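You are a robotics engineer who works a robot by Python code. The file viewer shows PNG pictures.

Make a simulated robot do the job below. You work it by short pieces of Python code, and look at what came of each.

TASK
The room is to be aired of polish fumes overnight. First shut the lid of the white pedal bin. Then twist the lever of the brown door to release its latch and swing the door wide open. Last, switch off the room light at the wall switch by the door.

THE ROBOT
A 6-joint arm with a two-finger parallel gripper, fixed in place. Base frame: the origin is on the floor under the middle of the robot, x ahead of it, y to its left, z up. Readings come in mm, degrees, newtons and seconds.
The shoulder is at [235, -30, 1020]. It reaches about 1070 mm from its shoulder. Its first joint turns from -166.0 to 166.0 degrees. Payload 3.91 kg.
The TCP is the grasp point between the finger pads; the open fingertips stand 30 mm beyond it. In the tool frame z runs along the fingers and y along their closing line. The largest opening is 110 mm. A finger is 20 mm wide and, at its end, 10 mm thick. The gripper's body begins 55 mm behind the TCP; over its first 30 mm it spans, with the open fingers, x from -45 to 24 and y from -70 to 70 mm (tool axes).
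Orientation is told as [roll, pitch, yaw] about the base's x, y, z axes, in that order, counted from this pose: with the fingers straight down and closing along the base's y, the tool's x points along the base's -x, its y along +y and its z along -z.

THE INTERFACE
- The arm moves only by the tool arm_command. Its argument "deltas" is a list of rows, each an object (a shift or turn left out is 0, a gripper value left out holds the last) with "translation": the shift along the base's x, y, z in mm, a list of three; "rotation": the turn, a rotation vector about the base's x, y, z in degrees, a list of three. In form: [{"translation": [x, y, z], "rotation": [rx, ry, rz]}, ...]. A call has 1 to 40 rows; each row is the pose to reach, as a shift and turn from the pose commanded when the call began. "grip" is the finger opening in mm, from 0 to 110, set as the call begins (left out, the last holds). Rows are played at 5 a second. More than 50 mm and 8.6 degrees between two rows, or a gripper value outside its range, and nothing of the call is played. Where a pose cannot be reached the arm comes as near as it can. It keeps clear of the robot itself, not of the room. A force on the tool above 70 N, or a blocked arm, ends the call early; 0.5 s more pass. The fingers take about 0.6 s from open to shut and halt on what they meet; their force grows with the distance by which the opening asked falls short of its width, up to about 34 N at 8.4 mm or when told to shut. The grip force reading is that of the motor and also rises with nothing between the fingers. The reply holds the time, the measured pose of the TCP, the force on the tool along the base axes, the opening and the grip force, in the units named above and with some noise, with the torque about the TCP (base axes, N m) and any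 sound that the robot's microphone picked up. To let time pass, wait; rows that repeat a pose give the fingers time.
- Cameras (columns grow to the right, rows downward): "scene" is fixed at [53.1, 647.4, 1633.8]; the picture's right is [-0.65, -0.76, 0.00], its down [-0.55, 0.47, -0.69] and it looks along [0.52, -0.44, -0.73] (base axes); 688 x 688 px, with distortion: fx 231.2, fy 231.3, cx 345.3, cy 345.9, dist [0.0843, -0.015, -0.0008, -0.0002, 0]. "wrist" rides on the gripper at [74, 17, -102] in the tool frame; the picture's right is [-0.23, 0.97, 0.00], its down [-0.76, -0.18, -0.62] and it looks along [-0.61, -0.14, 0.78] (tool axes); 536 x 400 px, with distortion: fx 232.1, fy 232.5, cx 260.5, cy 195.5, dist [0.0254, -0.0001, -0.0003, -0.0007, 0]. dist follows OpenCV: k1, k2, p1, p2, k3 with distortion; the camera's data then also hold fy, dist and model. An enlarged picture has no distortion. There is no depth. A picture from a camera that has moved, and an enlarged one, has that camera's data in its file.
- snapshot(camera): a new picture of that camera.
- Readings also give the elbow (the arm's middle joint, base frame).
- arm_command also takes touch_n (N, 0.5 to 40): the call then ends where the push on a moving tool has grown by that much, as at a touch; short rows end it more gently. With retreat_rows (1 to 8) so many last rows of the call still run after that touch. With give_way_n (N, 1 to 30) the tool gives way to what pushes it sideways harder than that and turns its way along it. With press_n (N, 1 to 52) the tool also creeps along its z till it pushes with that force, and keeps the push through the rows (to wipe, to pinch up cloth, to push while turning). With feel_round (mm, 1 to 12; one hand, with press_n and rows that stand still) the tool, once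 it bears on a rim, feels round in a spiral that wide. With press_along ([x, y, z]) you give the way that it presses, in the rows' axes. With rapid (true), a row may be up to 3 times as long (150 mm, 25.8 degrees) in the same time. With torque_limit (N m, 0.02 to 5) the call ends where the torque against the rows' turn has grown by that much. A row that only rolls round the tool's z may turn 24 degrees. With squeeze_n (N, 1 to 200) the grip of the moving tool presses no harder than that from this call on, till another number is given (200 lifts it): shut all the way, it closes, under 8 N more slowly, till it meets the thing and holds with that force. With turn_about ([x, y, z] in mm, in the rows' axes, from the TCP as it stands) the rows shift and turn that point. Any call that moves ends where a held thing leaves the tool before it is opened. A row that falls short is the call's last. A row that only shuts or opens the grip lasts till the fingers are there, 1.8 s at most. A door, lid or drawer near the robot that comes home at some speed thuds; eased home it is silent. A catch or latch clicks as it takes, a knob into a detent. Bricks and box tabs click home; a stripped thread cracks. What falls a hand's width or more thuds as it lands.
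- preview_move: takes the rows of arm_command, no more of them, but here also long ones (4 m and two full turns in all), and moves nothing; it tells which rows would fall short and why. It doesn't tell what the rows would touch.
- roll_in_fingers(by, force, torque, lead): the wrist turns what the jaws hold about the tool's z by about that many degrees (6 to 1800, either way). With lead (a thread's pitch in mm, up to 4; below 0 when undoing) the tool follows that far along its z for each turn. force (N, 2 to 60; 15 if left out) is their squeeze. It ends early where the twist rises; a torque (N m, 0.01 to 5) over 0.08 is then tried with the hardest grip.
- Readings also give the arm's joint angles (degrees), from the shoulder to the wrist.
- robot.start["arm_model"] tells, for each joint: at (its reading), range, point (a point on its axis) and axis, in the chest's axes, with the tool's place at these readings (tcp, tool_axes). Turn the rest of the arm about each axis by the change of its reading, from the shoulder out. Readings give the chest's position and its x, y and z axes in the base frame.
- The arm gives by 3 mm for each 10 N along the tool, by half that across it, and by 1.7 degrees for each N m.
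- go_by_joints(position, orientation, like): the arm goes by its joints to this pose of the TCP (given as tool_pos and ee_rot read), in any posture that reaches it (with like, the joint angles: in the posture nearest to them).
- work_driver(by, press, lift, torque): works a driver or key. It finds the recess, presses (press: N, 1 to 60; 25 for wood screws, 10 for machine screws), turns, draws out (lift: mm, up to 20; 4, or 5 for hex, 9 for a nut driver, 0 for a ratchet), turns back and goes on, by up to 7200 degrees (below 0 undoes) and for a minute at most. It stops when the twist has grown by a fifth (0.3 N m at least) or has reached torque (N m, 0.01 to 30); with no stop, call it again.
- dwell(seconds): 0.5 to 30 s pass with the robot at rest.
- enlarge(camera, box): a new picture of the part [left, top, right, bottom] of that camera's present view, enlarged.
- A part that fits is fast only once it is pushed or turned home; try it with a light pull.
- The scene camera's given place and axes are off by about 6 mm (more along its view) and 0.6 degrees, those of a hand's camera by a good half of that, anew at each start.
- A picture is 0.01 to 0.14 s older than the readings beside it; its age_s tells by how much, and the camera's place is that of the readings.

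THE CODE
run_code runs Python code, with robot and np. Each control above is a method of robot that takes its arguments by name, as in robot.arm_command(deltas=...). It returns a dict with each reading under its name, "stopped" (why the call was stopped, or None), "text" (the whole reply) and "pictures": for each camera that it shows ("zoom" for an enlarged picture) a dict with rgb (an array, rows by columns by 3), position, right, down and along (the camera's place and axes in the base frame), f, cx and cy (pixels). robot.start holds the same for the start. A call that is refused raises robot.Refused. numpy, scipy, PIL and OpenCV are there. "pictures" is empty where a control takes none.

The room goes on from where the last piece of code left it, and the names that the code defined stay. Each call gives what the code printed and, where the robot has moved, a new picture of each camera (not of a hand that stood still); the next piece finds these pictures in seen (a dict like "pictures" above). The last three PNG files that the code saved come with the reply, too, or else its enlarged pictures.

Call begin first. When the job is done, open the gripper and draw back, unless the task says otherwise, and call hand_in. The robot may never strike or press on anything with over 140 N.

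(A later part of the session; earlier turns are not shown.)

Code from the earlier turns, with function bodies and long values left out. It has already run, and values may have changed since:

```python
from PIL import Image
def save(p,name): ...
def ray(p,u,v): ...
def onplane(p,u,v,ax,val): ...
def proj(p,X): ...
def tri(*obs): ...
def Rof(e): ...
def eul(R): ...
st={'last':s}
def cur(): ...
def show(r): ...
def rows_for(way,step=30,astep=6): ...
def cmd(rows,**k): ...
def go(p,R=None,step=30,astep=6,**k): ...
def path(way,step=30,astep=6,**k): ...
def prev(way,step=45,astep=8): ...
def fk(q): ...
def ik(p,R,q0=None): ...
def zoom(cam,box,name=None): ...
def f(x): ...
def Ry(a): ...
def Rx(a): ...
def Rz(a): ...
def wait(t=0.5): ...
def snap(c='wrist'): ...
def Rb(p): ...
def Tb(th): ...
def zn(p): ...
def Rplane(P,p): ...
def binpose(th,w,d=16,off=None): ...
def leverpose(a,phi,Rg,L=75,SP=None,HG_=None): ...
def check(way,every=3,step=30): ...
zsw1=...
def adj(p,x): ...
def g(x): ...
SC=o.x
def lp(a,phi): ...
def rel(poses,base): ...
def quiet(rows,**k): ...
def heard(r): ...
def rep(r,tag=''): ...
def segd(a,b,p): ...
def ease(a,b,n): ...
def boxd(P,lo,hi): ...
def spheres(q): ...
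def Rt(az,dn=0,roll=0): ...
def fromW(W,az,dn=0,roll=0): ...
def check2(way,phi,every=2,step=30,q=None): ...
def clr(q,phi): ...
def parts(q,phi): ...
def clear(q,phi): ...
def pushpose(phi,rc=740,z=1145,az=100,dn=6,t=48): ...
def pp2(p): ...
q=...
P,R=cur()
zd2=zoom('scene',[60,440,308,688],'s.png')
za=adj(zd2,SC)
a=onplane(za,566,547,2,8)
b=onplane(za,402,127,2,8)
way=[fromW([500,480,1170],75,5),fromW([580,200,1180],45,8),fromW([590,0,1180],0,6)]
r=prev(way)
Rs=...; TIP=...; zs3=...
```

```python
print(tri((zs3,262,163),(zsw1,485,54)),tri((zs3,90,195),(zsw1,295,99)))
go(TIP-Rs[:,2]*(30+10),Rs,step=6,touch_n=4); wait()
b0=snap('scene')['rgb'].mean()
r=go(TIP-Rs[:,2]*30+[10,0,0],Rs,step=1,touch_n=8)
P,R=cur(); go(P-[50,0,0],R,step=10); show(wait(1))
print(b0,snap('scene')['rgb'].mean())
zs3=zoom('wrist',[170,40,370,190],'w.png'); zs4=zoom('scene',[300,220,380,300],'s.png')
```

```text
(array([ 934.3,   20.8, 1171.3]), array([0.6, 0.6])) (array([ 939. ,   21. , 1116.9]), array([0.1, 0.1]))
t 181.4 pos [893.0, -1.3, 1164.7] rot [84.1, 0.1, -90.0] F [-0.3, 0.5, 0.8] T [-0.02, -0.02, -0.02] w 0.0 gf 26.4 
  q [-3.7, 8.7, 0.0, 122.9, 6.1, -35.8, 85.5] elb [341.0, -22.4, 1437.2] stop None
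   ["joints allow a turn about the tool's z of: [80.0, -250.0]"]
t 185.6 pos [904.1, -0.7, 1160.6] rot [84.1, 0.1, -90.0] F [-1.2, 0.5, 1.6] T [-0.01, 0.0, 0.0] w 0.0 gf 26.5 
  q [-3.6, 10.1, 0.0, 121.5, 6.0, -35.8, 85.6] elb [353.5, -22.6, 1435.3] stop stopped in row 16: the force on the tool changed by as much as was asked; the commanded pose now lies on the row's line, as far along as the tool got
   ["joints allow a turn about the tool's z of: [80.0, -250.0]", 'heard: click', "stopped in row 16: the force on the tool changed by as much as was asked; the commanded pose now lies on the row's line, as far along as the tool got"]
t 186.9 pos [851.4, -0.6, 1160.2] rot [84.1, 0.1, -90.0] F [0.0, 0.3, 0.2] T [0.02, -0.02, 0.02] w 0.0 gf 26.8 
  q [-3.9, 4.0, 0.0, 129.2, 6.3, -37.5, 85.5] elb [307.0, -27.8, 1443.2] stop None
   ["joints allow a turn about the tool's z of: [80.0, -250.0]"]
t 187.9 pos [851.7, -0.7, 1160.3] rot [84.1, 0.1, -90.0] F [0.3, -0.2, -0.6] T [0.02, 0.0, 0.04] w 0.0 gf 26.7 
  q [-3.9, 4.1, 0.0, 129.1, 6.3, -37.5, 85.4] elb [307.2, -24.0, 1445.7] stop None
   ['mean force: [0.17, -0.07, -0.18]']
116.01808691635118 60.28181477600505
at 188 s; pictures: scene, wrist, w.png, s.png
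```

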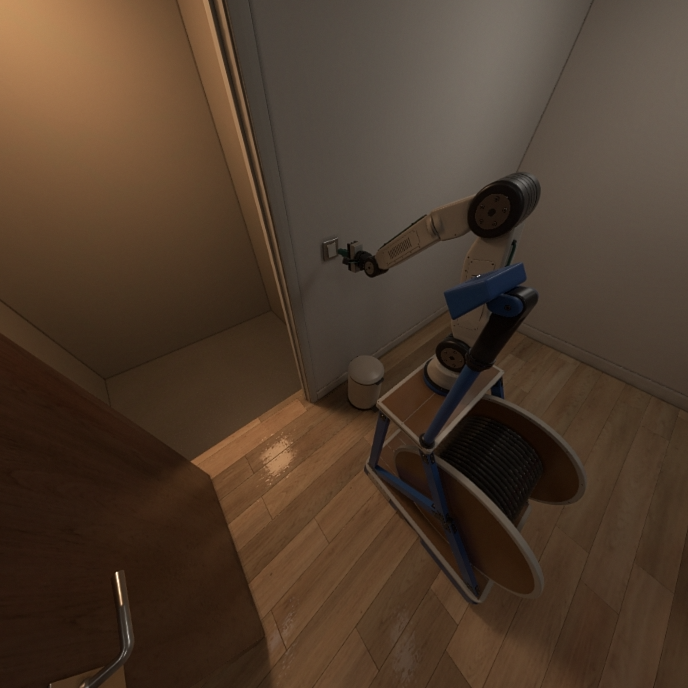

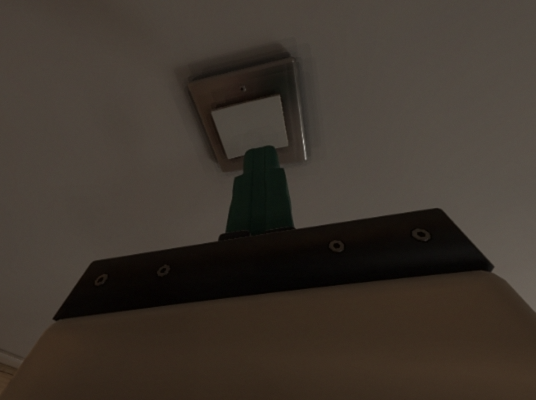

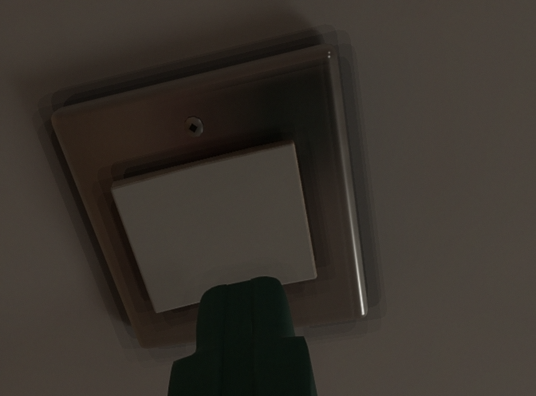

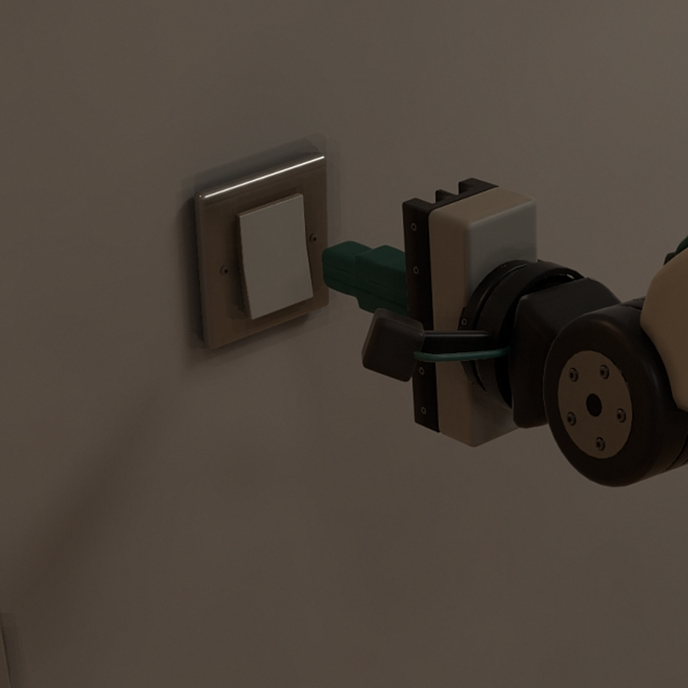

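```python
way=[fromW([520,-40,1260],0,15)]
check2(way,90,3); r=prev(way)
if 'every row is in reach' in r['text']:
    path(way,step=20,grip=110)
show(wait(6))
def bright(z,n): Image.fromarray(np.clip(z['rgb']*2.0,0,255).astype(np.uint8)).save(n)
bright(zoom('scene',[315,310,425,420]),'b.png'); bright(zoom('scene',[60,440,308,688]),'d.png')
```

```text
0 [ 825.    -8.6 1169.6] [ -3.2  -0.5   0.  131.9   5.6 -33.8  85.8] 0.0 {'door': (906, 'cam'), 'lev': (881, 'upper'), 'wall': (67, 'fing'), 'mast': (126, 'upper')}
3 [ 744.8  -32.1 1197.6] [  0.4 -15.1   0.  138.4  -1.2 -20.2  91. ] 0.0 {'door': (930, 'cam'), 'lev': (881, 'upper'), 'wall': (146, 'fing'), 'mast': (124, 'upper')}
4 [ 718.   -40.  1206.9] [  2.  -20.    0.  139.9  -7.6 -15.   96.8] 0.0 {'door': (937, 'cam'), 'lev': (881, 'upper'), 'wall': (173, 'fing'), 'mast': (121, 'upper')}
every row is in reach
t 189.9 pos [720.2, -39.7, 1205.3] rot [75.0, 0.0, -90.2] F [0.1, -0.1, 0.1] T [0.0, 0.0, 0.0] w 109.4 gf 0.0 
  q [1.7, -19.7, 0.0, 139.9, -5.6, -15.2, 94.9] elb [130.4, -25.1, 1441.4] stop None
   ["joints allow a turn about the tool's z of: [80.0, -270.0]"]
t 195.9 pos [720.5, -39.6, 1205.7] rot [75.0, 0.0, -90.2] F [0.5, 0.8, -1.0] T [0.0, 0.01, 0.01] w 109.4 gf 0.0 
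  q [1.7, -19.7, 0.0, 139.8, -5.4, -15.2, 94.8] elb [130.4, -25.1, 1441.4] stop None
   ['mean force: [0.1, 0.01, -0.06]']
at 196 s; pictures: scene, wrist, b.png, d.png
```

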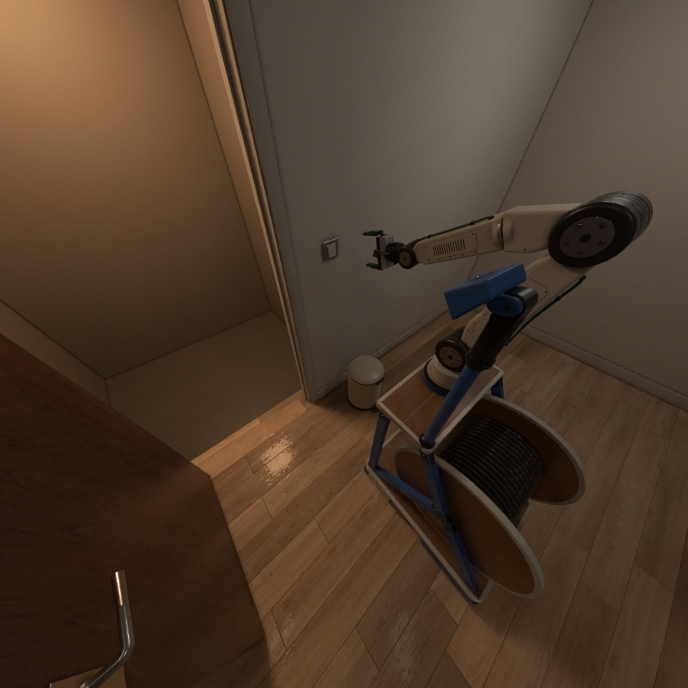

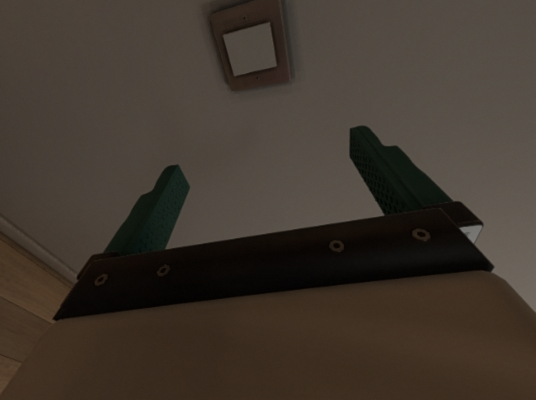

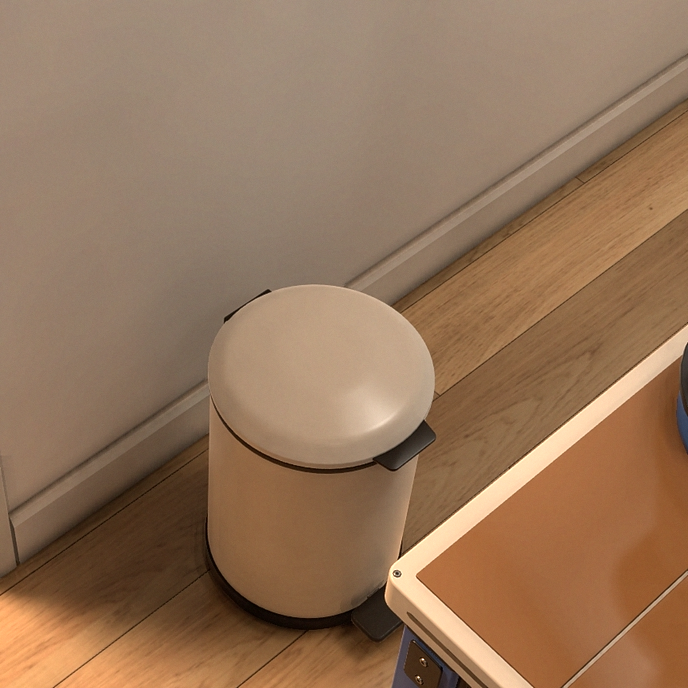

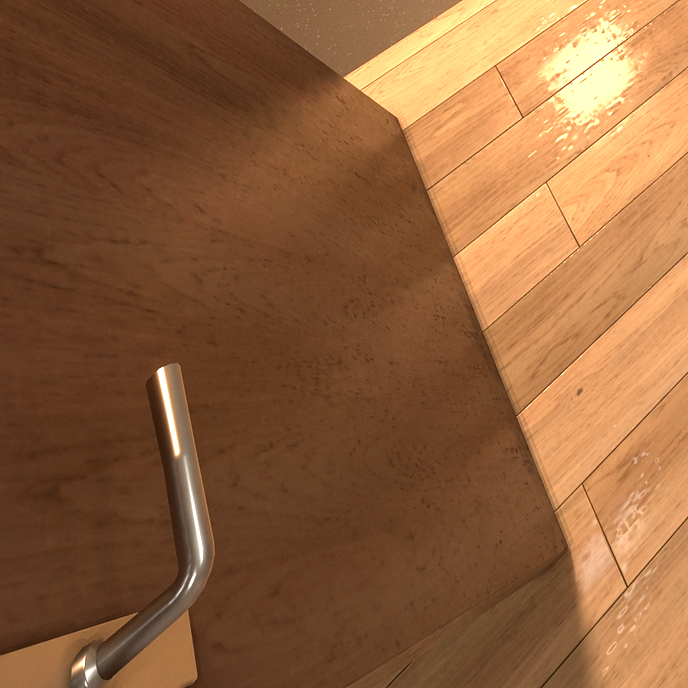

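Request:
hand_in()

```text
Handed in.
```

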